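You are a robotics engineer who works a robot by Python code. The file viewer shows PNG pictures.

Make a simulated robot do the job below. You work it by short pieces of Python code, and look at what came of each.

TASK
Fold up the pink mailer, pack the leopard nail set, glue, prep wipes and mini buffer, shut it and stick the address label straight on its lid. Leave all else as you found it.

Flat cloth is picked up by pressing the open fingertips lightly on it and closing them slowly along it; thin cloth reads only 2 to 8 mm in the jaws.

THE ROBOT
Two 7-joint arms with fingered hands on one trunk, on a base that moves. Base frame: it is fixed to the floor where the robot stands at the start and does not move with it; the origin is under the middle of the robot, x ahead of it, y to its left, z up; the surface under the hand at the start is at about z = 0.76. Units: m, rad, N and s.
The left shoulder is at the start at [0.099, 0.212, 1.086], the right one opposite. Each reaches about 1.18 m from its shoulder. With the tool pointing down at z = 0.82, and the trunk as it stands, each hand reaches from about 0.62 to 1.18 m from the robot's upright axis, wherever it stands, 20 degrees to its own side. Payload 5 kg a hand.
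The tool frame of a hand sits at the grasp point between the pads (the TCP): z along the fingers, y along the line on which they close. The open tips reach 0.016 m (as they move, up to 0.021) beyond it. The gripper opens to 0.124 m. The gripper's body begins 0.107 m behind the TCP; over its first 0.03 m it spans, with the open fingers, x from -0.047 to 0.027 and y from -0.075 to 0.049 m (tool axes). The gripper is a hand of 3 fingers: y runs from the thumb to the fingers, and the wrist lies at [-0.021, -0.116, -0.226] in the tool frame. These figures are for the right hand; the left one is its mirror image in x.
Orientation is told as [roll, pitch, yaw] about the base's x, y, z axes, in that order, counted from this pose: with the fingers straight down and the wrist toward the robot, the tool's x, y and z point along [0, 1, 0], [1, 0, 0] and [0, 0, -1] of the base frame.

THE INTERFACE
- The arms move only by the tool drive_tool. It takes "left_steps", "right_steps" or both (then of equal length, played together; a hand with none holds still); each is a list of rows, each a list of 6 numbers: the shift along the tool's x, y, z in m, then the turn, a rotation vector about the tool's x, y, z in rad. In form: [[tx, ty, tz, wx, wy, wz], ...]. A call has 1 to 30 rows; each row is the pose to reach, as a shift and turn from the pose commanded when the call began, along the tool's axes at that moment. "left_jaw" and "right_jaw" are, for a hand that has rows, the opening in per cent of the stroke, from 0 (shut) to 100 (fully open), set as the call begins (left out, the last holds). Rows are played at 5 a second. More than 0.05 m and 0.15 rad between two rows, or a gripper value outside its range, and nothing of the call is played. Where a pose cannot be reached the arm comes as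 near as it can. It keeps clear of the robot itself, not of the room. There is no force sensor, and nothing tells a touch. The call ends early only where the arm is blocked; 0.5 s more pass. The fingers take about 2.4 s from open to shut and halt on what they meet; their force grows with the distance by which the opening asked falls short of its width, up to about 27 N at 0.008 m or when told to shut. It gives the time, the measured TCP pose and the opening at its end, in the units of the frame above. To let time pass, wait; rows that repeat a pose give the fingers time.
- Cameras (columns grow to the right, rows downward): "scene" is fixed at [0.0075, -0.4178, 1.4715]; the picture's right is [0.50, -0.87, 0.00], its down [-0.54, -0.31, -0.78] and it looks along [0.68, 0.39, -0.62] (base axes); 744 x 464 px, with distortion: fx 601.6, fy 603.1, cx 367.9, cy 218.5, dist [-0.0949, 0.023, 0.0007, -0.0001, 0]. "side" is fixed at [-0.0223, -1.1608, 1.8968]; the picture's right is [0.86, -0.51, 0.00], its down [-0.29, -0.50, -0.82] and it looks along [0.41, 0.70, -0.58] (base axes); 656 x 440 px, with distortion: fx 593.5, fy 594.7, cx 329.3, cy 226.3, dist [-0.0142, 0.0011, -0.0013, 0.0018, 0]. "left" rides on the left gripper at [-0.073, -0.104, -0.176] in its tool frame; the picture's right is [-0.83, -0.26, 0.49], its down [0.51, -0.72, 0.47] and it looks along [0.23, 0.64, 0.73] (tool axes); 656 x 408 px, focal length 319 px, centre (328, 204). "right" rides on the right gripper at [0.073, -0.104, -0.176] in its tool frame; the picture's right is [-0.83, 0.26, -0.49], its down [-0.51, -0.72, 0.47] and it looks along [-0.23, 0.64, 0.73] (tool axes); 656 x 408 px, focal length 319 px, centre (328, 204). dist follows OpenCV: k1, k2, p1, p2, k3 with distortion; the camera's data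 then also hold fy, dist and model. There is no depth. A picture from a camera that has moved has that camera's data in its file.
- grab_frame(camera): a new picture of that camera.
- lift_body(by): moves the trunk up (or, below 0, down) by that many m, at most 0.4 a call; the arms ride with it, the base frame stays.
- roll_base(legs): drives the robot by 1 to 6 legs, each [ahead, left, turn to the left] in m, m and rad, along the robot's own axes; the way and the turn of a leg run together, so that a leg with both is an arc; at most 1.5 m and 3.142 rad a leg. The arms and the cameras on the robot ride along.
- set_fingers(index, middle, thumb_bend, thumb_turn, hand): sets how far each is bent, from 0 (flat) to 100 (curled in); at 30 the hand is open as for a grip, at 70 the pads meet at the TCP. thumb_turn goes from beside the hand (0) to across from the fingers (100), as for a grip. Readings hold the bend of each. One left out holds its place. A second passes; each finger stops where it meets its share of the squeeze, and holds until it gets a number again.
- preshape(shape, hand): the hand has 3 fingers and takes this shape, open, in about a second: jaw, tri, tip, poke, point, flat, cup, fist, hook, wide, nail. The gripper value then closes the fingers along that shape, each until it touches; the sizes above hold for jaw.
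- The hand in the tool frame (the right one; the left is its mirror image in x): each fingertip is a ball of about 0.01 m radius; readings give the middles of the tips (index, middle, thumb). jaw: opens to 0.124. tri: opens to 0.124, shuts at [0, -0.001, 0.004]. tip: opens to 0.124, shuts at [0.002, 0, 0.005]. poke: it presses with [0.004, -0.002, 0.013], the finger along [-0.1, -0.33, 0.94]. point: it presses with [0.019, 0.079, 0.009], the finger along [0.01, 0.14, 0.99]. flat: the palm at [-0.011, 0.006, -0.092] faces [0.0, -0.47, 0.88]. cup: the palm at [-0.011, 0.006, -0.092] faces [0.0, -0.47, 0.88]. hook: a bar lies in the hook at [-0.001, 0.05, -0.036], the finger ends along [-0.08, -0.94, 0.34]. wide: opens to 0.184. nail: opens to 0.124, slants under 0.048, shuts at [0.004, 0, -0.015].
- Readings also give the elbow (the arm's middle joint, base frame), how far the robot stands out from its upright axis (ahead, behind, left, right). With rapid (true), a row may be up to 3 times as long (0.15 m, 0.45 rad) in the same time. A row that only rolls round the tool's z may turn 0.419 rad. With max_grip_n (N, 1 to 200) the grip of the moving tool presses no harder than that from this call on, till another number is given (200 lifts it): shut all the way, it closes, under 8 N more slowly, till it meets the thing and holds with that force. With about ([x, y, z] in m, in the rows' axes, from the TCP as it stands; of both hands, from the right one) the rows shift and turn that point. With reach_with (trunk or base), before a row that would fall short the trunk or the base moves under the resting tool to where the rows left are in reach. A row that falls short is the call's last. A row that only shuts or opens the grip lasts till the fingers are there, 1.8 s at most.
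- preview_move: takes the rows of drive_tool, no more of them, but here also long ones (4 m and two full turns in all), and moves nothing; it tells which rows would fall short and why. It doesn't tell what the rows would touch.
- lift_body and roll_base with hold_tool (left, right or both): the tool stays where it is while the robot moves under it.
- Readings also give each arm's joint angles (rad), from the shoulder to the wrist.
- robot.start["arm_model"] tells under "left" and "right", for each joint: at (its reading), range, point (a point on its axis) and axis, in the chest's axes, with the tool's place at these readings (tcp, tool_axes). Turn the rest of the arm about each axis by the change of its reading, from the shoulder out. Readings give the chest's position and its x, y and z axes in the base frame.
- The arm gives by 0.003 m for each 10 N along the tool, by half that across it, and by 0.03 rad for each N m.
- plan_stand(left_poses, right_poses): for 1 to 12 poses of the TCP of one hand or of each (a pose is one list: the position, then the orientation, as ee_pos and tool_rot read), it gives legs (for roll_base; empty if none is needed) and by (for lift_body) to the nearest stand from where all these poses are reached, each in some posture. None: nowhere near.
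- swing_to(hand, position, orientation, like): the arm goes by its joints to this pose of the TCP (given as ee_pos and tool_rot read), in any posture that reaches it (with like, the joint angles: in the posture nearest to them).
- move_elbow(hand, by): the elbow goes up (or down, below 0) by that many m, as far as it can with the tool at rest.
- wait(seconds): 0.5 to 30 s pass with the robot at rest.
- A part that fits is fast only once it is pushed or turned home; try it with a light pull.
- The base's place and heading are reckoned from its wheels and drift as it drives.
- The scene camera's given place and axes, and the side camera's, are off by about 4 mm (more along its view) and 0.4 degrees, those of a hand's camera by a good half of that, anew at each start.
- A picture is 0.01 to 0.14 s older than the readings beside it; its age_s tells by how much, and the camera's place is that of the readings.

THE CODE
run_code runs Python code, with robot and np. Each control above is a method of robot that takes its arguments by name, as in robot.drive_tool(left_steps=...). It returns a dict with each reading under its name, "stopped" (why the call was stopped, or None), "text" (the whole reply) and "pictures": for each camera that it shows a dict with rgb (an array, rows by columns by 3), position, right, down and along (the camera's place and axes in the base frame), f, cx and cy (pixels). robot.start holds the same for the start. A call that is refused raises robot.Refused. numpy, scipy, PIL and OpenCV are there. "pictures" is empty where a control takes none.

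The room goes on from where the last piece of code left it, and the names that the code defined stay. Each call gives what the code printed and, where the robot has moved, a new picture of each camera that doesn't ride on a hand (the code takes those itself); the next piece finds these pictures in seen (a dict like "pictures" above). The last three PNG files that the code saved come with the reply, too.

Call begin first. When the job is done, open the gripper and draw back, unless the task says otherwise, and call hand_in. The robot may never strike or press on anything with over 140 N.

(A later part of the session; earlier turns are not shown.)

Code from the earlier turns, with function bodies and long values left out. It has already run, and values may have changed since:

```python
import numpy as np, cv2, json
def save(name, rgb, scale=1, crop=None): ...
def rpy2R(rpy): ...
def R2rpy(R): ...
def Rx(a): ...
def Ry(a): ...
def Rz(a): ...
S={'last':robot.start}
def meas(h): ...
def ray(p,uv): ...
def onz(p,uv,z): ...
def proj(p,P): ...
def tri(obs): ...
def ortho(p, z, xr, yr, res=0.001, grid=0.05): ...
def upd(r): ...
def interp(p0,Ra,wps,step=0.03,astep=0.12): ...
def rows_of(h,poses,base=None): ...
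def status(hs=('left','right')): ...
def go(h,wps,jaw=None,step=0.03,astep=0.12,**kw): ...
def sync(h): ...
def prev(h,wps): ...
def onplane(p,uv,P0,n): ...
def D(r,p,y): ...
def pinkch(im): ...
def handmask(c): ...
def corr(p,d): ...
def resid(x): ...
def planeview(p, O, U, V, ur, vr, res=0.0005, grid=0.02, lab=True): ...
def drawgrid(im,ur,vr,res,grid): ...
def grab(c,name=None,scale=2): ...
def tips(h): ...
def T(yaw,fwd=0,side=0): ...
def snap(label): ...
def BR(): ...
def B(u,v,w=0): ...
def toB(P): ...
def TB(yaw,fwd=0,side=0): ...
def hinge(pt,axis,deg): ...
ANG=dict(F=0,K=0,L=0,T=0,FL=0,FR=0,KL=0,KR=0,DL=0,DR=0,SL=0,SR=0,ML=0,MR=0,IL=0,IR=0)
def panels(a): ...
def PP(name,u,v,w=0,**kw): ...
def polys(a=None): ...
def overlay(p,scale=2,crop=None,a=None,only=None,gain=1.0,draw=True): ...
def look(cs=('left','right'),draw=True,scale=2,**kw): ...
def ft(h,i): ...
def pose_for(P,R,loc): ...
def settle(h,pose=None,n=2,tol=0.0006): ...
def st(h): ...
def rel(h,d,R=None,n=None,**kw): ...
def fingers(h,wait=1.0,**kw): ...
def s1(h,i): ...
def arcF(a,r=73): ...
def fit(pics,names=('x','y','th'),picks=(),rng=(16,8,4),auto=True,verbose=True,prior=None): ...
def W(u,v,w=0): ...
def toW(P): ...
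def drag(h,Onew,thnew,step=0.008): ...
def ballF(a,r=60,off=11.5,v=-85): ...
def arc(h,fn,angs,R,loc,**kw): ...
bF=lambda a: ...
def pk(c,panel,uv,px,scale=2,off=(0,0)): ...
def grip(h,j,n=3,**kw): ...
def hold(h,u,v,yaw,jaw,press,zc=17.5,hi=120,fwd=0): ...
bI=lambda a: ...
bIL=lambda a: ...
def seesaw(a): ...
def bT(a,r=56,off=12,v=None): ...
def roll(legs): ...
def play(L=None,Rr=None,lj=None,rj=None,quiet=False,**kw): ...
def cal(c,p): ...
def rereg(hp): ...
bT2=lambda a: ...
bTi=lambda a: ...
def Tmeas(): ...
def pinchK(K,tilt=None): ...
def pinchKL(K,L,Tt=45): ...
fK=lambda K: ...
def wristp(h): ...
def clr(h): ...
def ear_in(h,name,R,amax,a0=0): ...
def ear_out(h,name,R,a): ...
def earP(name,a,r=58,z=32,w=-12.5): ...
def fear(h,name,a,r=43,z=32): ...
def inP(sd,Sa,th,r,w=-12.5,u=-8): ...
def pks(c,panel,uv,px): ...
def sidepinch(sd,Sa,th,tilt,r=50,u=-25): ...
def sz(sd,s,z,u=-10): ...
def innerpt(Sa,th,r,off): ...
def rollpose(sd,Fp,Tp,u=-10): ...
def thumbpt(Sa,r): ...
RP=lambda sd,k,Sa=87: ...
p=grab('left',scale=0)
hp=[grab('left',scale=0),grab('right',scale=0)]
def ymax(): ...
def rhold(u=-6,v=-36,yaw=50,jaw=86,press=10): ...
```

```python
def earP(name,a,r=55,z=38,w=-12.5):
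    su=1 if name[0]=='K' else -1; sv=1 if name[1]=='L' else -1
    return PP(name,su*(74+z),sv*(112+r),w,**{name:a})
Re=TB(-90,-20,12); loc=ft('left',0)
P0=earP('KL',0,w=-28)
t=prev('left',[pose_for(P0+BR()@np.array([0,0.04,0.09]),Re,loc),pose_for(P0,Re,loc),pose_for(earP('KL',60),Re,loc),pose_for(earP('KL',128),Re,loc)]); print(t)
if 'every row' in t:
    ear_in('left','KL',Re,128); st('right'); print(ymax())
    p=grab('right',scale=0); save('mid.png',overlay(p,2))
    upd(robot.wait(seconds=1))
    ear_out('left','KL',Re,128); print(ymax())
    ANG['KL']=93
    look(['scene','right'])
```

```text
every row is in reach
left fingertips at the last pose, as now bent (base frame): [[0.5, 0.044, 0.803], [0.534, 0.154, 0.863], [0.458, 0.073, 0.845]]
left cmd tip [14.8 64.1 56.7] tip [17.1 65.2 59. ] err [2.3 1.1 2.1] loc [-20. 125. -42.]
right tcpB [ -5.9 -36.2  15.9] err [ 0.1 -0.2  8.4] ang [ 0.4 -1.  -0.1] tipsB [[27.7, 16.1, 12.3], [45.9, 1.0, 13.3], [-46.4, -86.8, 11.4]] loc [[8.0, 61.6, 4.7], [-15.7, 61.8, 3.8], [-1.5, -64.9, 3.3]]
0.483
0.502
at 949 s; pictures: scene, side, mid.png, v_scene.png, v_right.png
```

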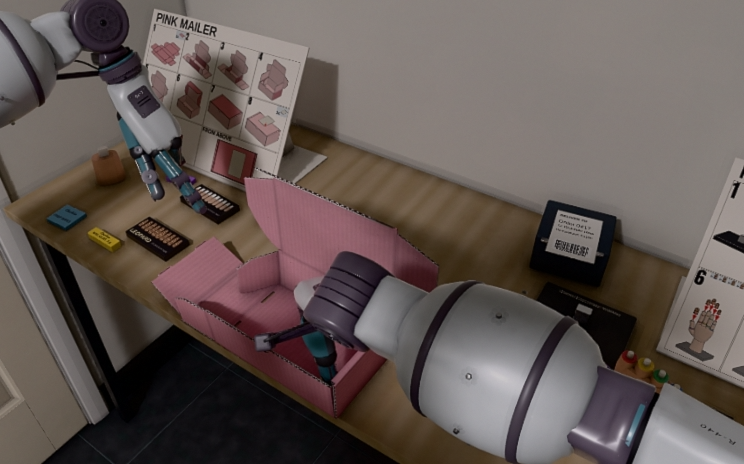

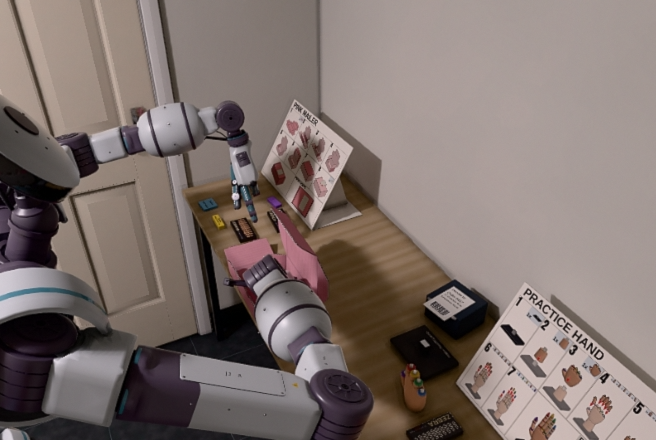

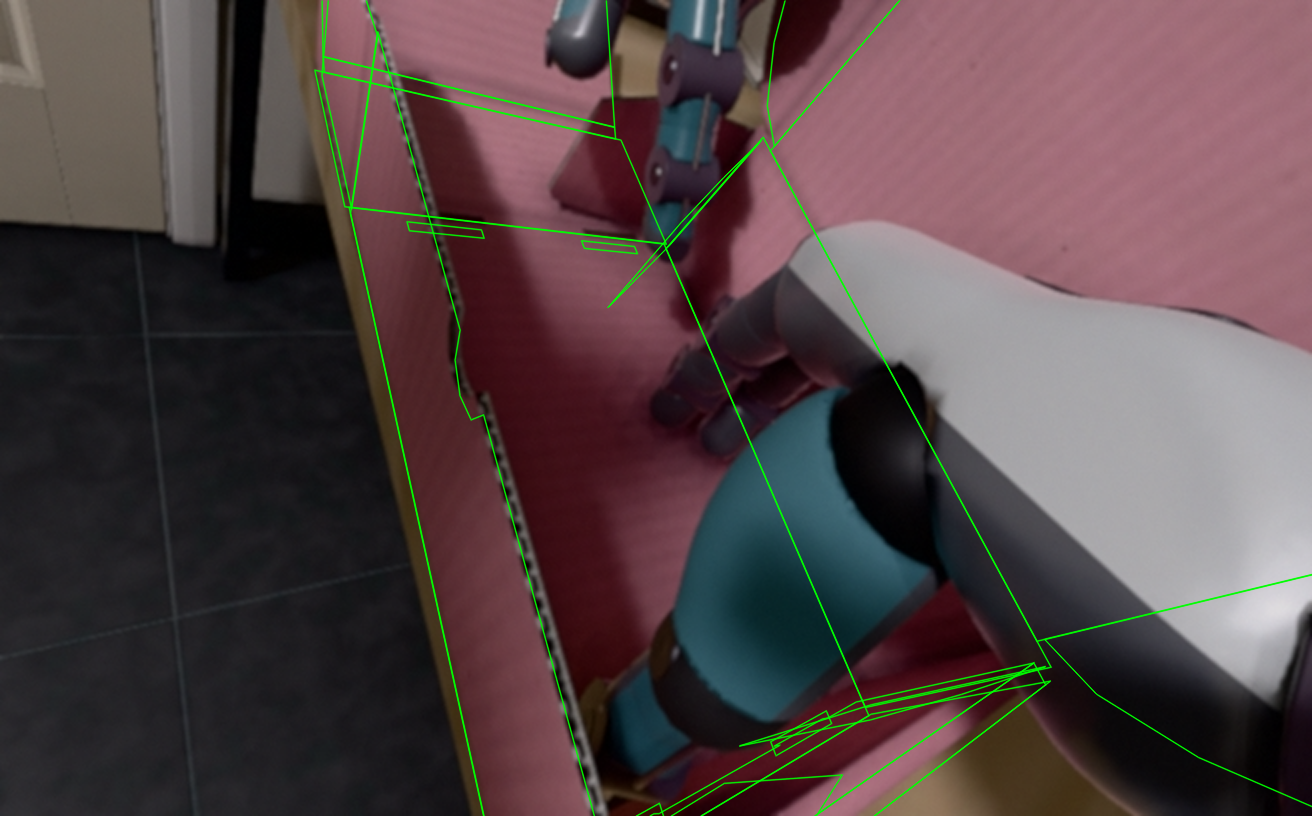

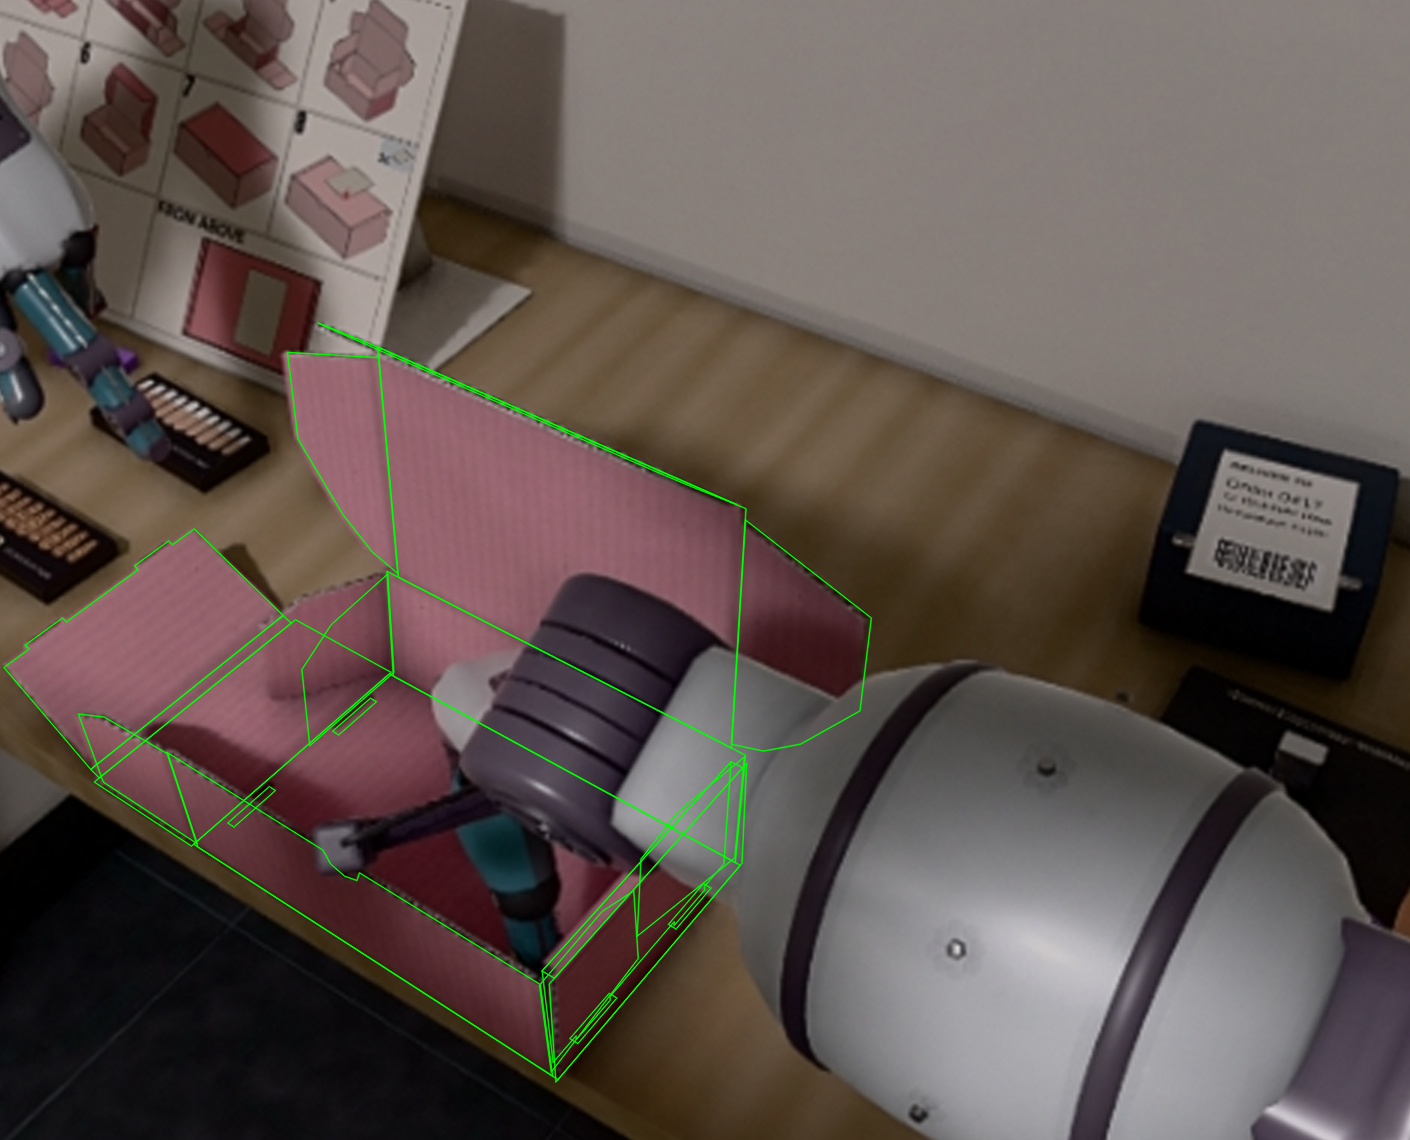

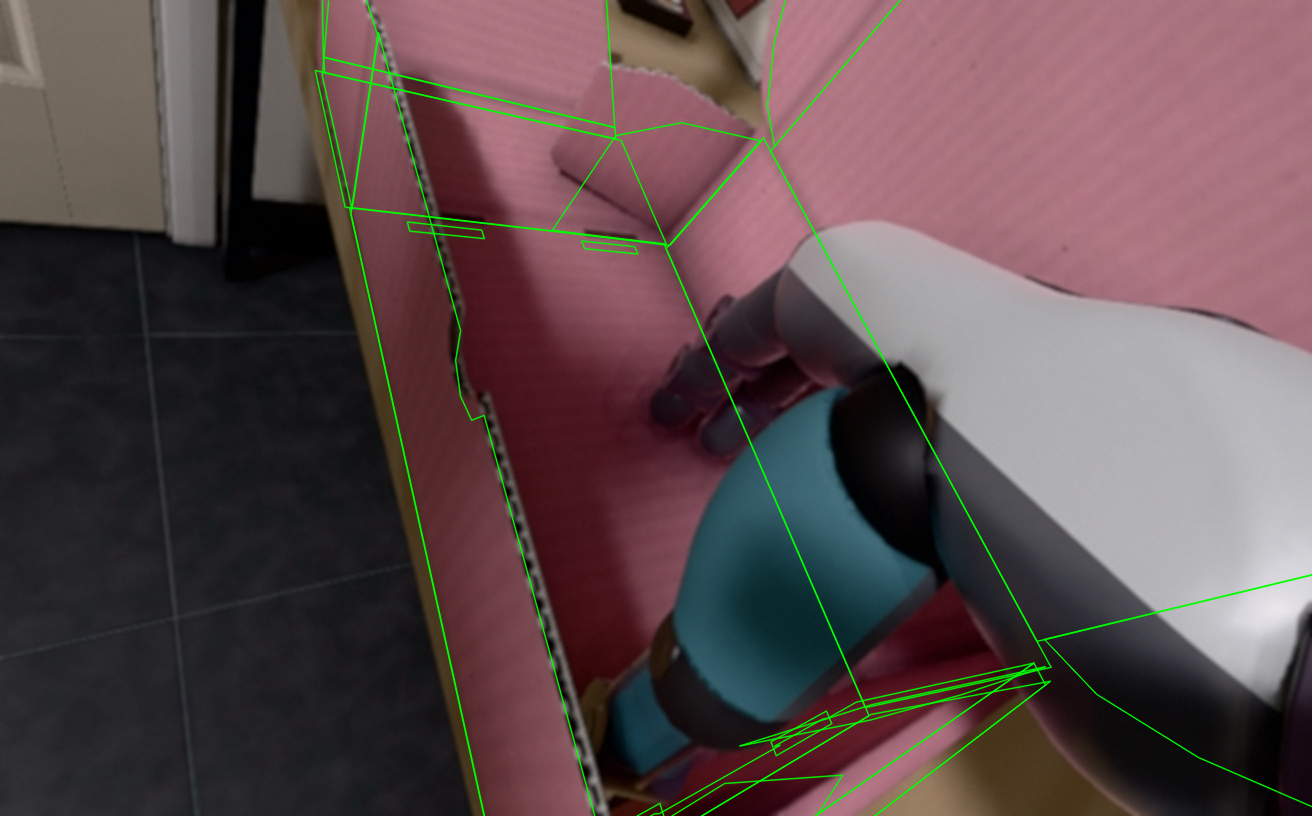

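```python
ANG['KL']=55
fit([],names=('KL',),picks=[pks('scene','KL',(130,182),(263,622)),pks('right','KL',(130,182),(605,62)),pks('right','KL',(77,182),(552,160))],auto=False)
upd(robot.preshape(shape='jaw',hand='left')); sync('left')
go('left',(B(20,230,150),TB(-95,22,12)),jaw=0,quiet=True); grip('left',0,n=3); print(ymax())
def kear(a,r=50,z=35,off=26):
    R=TB(max(-100,-180+a),22,12); return pose_for(earP('KL',a,r,z,-off),R,[0.003,0.005,0.0045])
for a in (60,70,80,90,105,123): print(a,toB(kear(a)[0]).round(0))
R=kear(60)[1]
wps=[(B(45,200,75),R),(B(46,184,42),R),(B(45,168,38),R)]+[kear(a) for a in range(68,124,5)]
t=prev('left',[wps[0],wps[2],kear(90),kear(123)]); print(t)
if 'every row' in t:
    ok=go('left',wps[:1],quiet=True); settle('left',tol=0.002); print(ymax())
    ok=ok and go('left',wps[1:],step=0.012,quiet=True); st('left'); st('right'); print(ymax())
    ANG['KL']=123
    look(['scene','right'])
```

```text
fit {'KL': 54.0} n {} med 3.25 picks [-2.  -0.5  1.   1.3 -1.2 -0. ]
left gap 0.0287 loc [[-8.5, 20.2, 5.3], [14.7, 21.9, 5.3], [-1.3, -28.0, 4.6]]
0.515
60 [ 43. 166.  39.]
70 [ 36. 160.  39.]
80 [ 29. 153.  40.]
90 [ 23. 144.  40.]
105 [ 16. 129.  40.]
123 [ 14. 110.  40.]
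every row is in reach
left fingertips at the last pose, as now bent (base frame): [[0.492, 0.05, 0.799], [0.512, 0.06, 0.805], [0.482, 0.086, 0.788]]
0.479
left tcpB [ 15.7 111.7  39.6] err [ 1.8  2.1 -0.9] ang [-0.2 -0.   0.6] tipsB [[16.2, 102.0, 35.7], [29.5, 119.2, 39.8], [14.3, 116.4, 35.0]] loc [[-6.3, 6.2, 5.6], [15.2, 1.3, 3.5], [0.9, -6.1, 2.7]]
right tcpB [ -6.4 -36.3  16.5] err [-0.4 -0.3  9. ] ang [ 0.4 -0.9 -0.1] tipsB [[27.2, 16.0, 12.8], [45.4, 0.9, 13.8], [-47.7, -86.5, 12.6]] loc [[8.0, 61.6, 4.7], [-15.7, 61.8, 3.8], [-0.6, -65.0, 2.8]]
0.525
at 960 s; pictures: scene, side, v_scene.png, v_right.png
```

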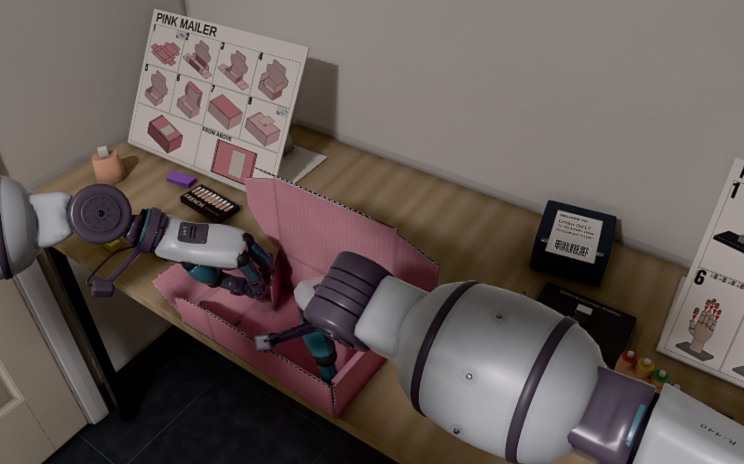

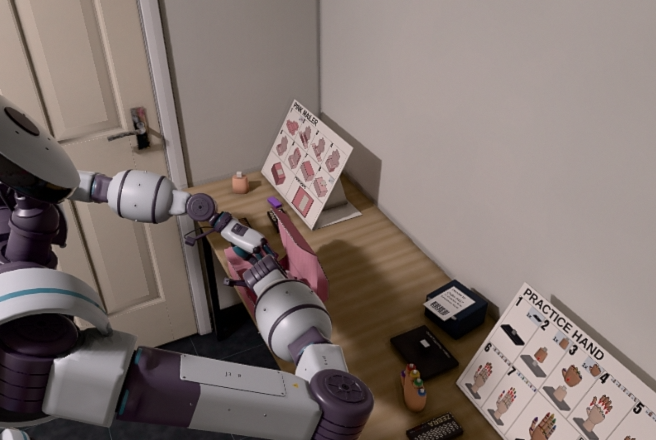

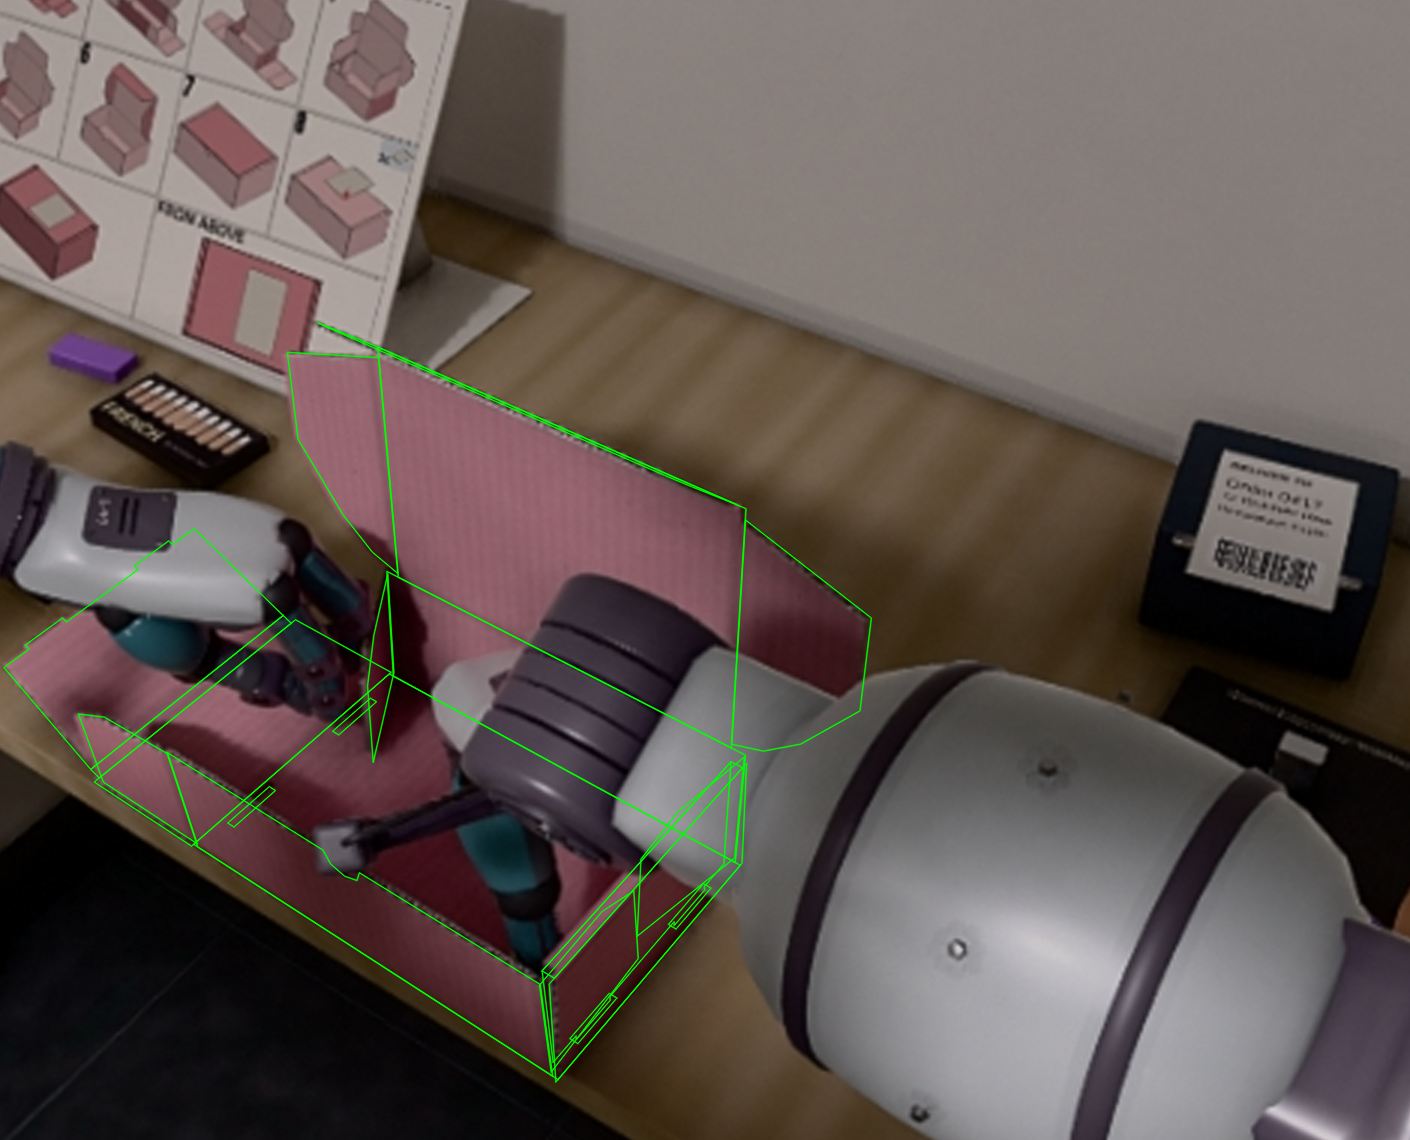

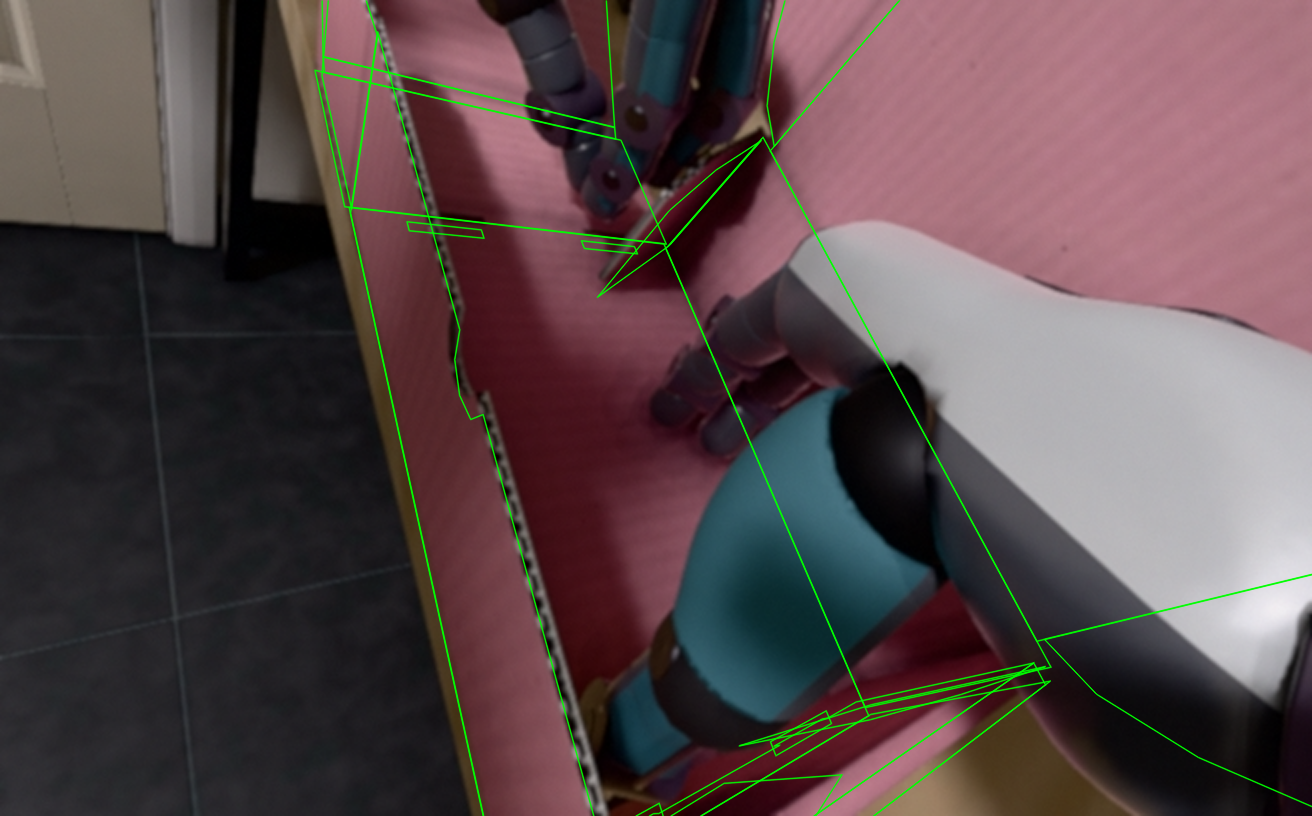

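```python
upd(robot.wait(seconds=3))
ok=go('left',[kear(a) for a in range(115,78,-7)],step=0.015,quiet=True); rel('left',(-10,20,90)); print(ymax())
ANG['KL']=92
p=grab('right',scale=0); save('mid.png',overlay(p,2))
HP=[((-0.008,0.006,0.005),0.0105),((0.015,0.003,0.004),0.0105),((-0.008,0.028,-0.015),0.012),((0.016,0.028,-0.015),0.012)]
def fearL(a,r=45,z=32,gap=0):
    R=TB(min(15,90-a),20,-15); P=earP('FL',a,r,z,0); n=earP('FL',a,r,z,-1)-P; n/=np.linalg.norm(n)
    p,_=pose_for(P,R,HP[0][0]); m=min((p+R@np.array(q)-P)@n-rad for q,rad in HP)
    return (p+n*(0.002-m+gap/1000),R)
for a in (0,20,40,60,80,100,124): print(a,toB(fearL(a)[0]).round(0))
p0,R=fearL(0,gap=15)
wps=[(p0+[0,0,0.10],R),(p0,R)]
t=prev('left',wps+[fearL(40),fearL(80),fearL(124)]); print(t)
if 'every row' in t:
    ok=go('left',wps[:1],quiet=True); settle('left',tol=0.002); print(ymax())
    ok=ok and go('left',wps[1:]+[fearL(a) for a in range(0,125,6)]+[fearL(125)],step=0.012,quiet=True); st('left'); st('right'); print(ymax())
    ANG['FL']=125
    look(['scene','right'])
```

```text
0.485
0 [-112.  164.   31.]
20 [-91. 169.  32.]
40 [-70. 166.  33.]
60 [-52. 153.  34.]
80 [-42. 140.  35.]
100 [-34. 127.  35.]
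124 [-32. 108.  35.]
every row is in reach
left fingertips at the last pose, as now bent (base frame): [[0.446, 0.062, 0.795], [0.456, 0.08, 0.79], [0.442, 0.075, 0.792]]
0.556
left tcpB [-31.8 108.   34.6] err [ 0.1  0.4 -0.2] ang [-0.2 -0.  -0.3] tipsB [[-30.4, 97.8, 33.2], [-20.8, 117.1, 28.1], [-35.2, 112.4, 30.7]] loc [[-6.3, 6.2, 5.6], [15.2, 1.3, 3.5], [2.1, -6.3, 1.4]]
right tcpB [ -5.1 -35.8  15.8] err [0.9 0.2 8.3] ang [ 0.3 -0.7  0.1] tipsB [[28.3, 16.6, 11.9], [47.6, 2.4, 11.5], [-45.0, -85.3, 12.3]] loc [[8.0, 61.6, 4.7], [-15.9, 63.1, 5.2], [-1.2, -63.6, 2.7]]
0.537
at 981 s; pictures: scene, side, mid.png, v_scene.png, v_right.png
```

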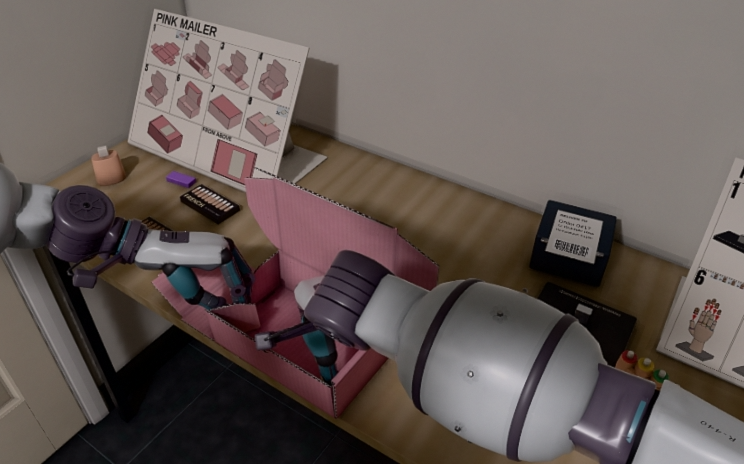

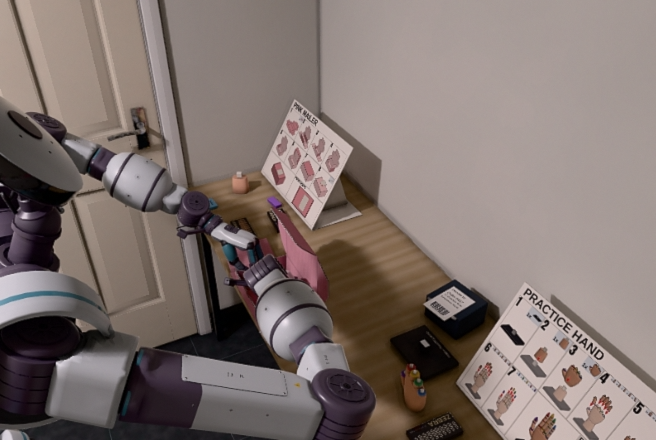

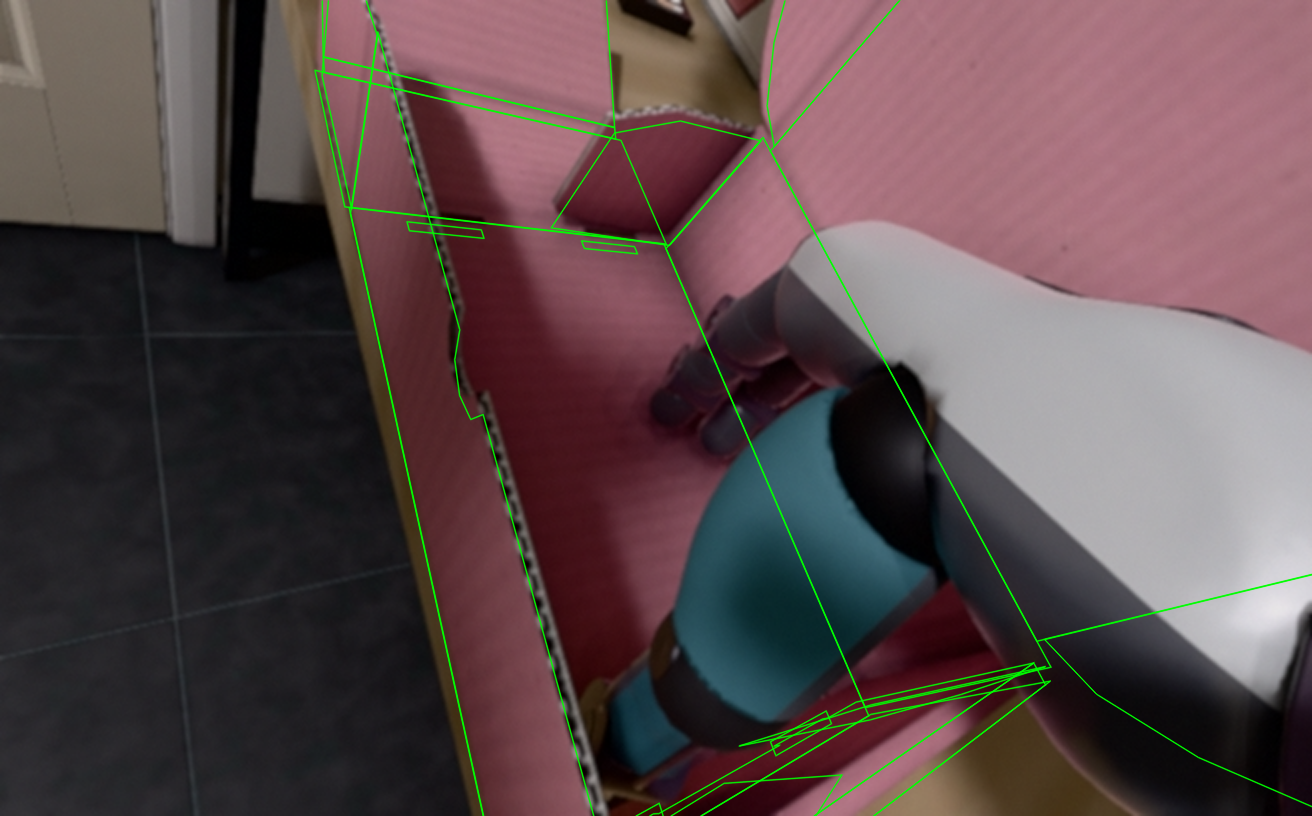

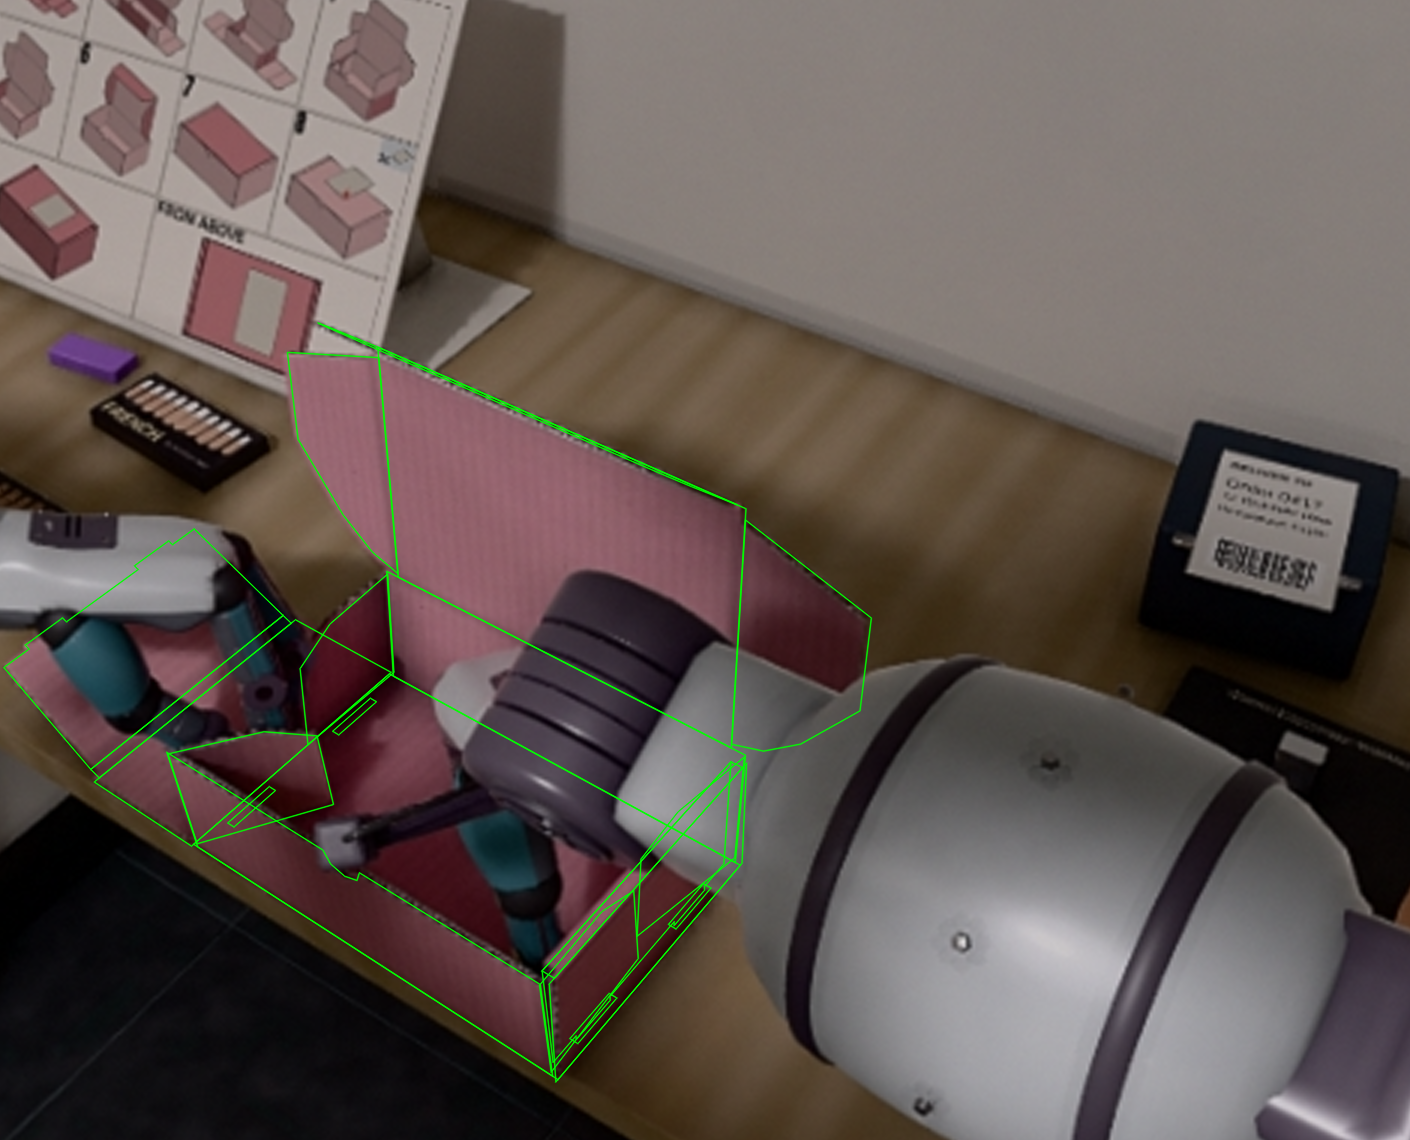

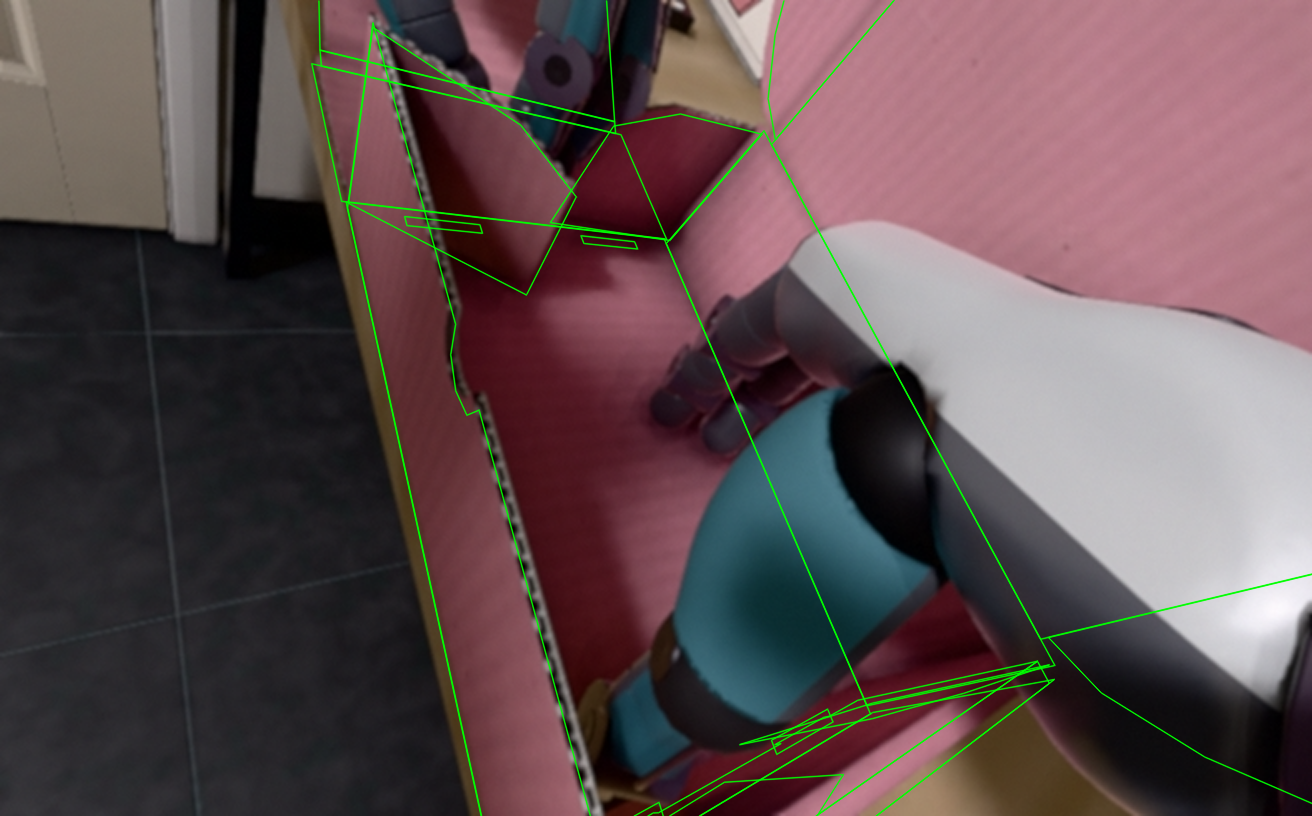

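```python
upd(robot.wait(seconds=3))
ok=go('left',[fearL(a) for a in range(118,72,-8)],step=0.012,quiet=True); rel('left',(0,20,100)); print(ymax())
ANG.update(FL=92,KL=90)
go('left',(B(-25,270,130),TB(-70,20)),jaw=22,quiet=True); print(ymax(),S['last']['left_elbow'])
pp=[grab(c,scale=0) for c in ('scene','side','left')]
fit(pp,names=('x','y','th','ML'),rng=(8,4))
look(['scene','right','left'])
```

```text
SHORT: ['left hand out of reach, approached as far as the arm can: row 2 (row 2: joint 3, 5 at its end (1 is at the shoulder); short by 0.019 m and 0.017 rad)']
left tcpB [-42.3 148.8  64.9] err [  0.3 -12.3 -69.8] ang [-0.3 -0.7 -0.2] tipsB [[-33.8, 142.9, 63.6], [-41.4, 163.0, 58.4], [-47.8, 149.3, 60.9]] loc [[-6.3, 6.2, 5.6], [15.2, 1.3, 3.5], [2.1, -6.3, 1.4]]
0.547
0.561 [0.028, 0.4645, 1.2247]
fit {'x': 467.0, 'y': -38.0, 'th': -5.2, 'ML': 22.3} n {'base': 83, 'F': 81, 'K': 2, 'L': 44, 'T': 68, 'KL': 5, 'DL': 41, 'SL': 28, 'IL': 75, 'FR': 7, 'DR': 46, 'SR': 18, 'FL': 1, 'MR': 2, 'IR': 1} med 0.62 picks []
at 991 s; pictures: scene, side, v_scene.png, v_right.png, v_left.png
```

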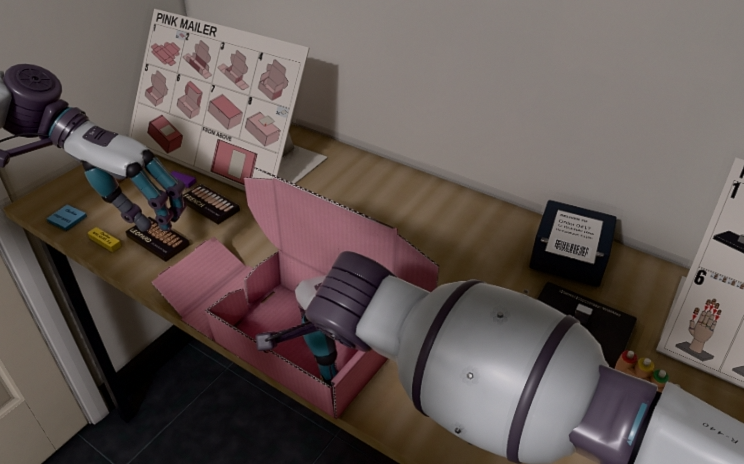

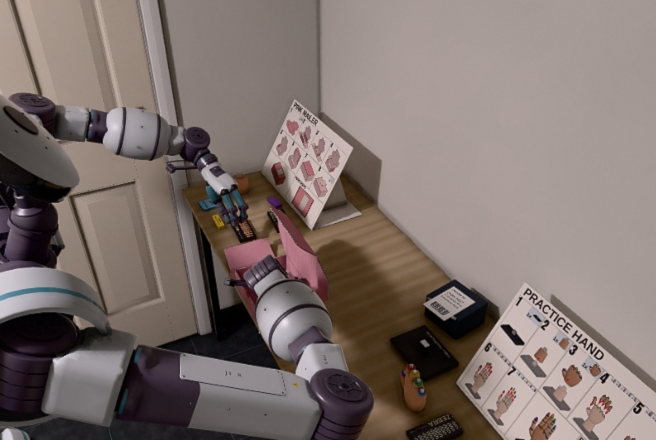

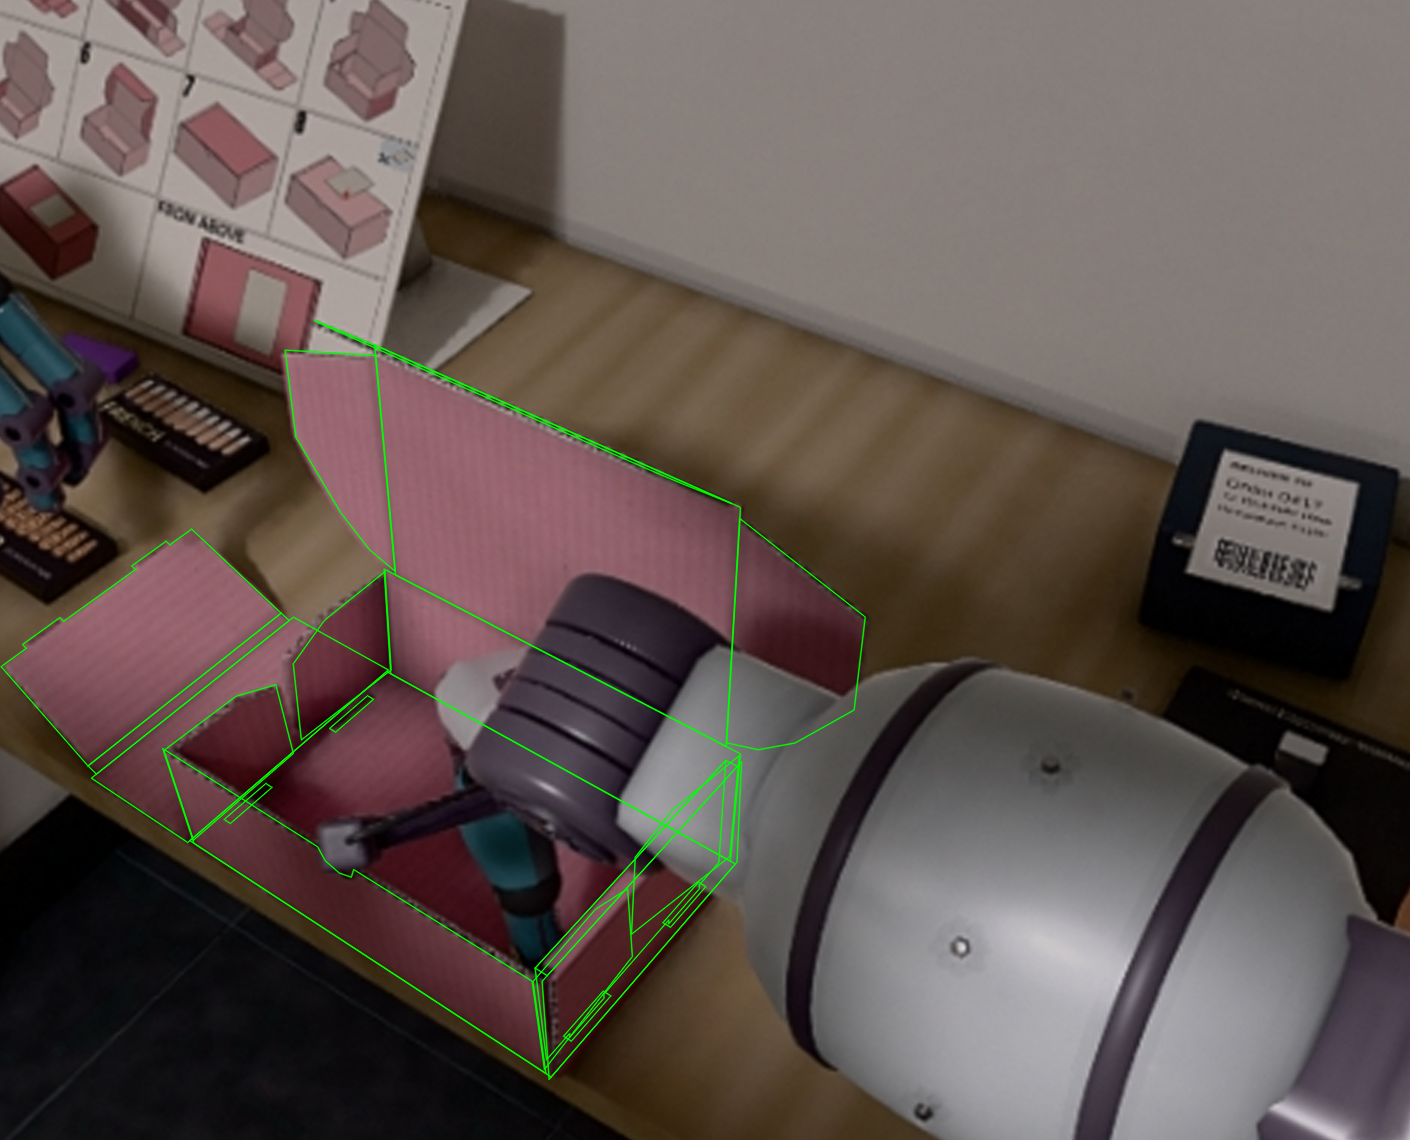

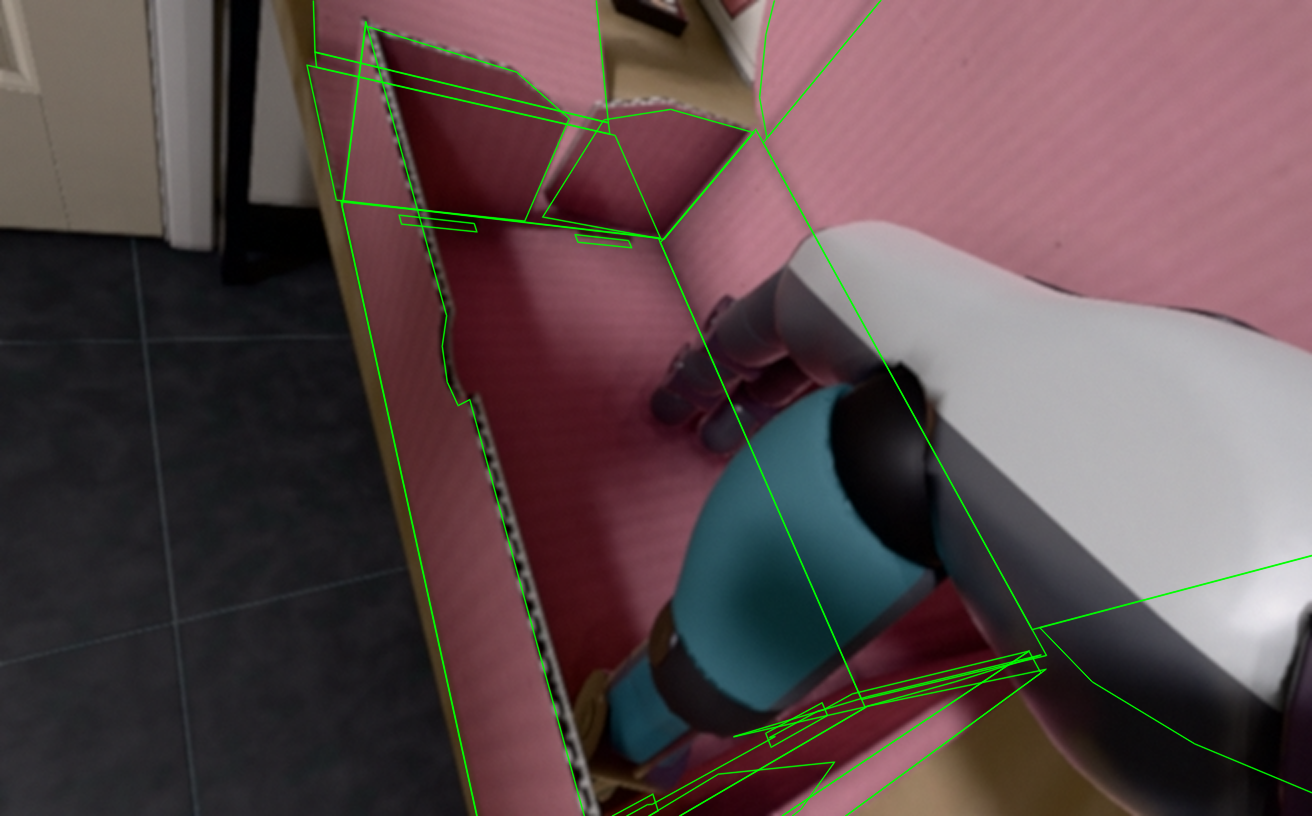

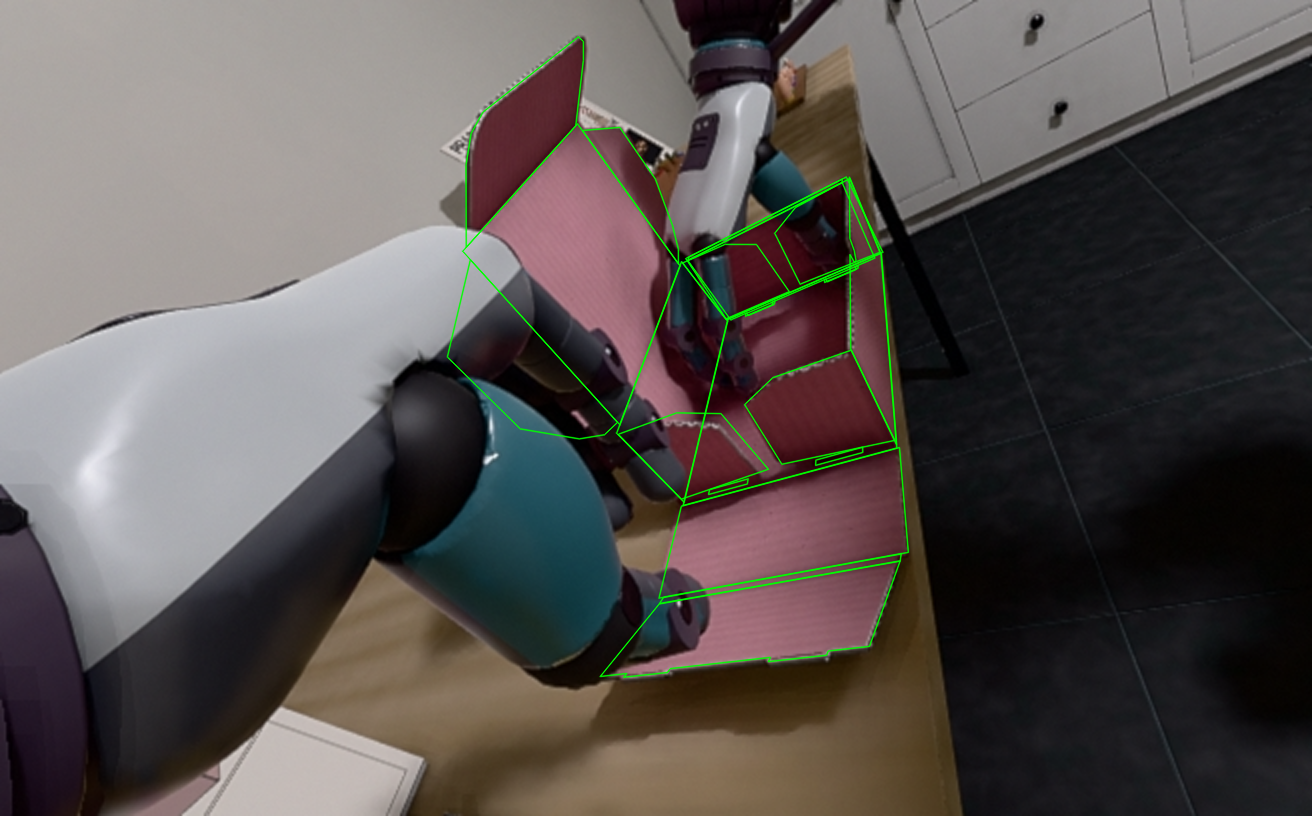

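```python
ANG['KL']=85
rel('right',(0,0,25),step=0.008)
go('right',(B(-5,-52,32),TB(35)),jaw=66,quiet=True); settle('right',tol=0.0015)
go('right',(B(-5,-52,7.5),TB(35)),step=0.004,quiet=True); st('right')
def inP(sd,Sa,th,r,w=-12.5,u=-8):
    sv=1 if sd=='L' else -1
    M=min(90,th*0.5+min(14,th*0.28))
    return PP('I'+sd,u,sv*(195+r),w,**{'S'+sd:Sa,'M'+sd:M,'I'+sd:th-M})
th0=ANG['ML']+ANG['IL']
SP=lambda Sa,th,tl: sidepinch('L',Sa,th,tl,r=55,u=-16)
pa=SP(0,th0,33); print(toB(pa[0]))
liftA=[SP(10*t,th0+(96-th0)*t,33-33*t) for t in np.linspace(0.1,1,10)]
liftB=[SP(10+82*t,96-50*t**0.7,-21*t) for t in np.linspace(0.05,1,20)]
t=prev('left',[(pa[0]-pa[1][:,2]*0.07,pa[1]),pa,liftA[-1],liftB[9],liftB[-1]]); print(t)
if 'every row' in t:
    go('left',[(pa[0]-pa[1][:,2]*0.07,pa[1])],quiet=True); print(ymax()); settle('left',tol=0.001,n=3); go('left',pa,step=0.012,quiet=True); st('left'); print(ymax(),S['last']['left_elbow'])
look(['scene','left','side'])
```

```text
right tcpB [ -3.9 -51.7  17.7] err [ 1.1  0.3 10.2] ang [ 0.2 -0.3  0.3] tipsB [[32.0, -16.6, 12.3], [46.8, -36.0, 14.5], [-46.0, -81.3, 13.0]] loc [[7.9, 49.5, 5.7], [-16.5, 50.4, 3.5], [0.2, -51.5, 4.4]]
[-16.     245.1494  31.8322]
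every row is in reach
left fingertips at the last pose, as now bent (base frame): [[0.444, 0.01, 0.867], [0.469, 0.008, 0.867], [0.457, 0.053, 0.885]]
0.549
left tcpB [-16.4 246.4  31.6] err [-0.4  1.3 -0.2] ang [-0.   0.   0.1] tipsB [[-25.3, 225.3, 39.8], [-0.9, 225.0, 40.1], [-16.2, 264.1, 15.2]] loc [[-9.0, 22.2, 4.6], [15.4, 22.6, 4.5], [0.2, -23.8, 4.1]]
0.529 [0.1136, 0.4147, 1.1069]
at 1002 s; pictures: scene, side, v_scene.png, v_left.png, v_side.png
```

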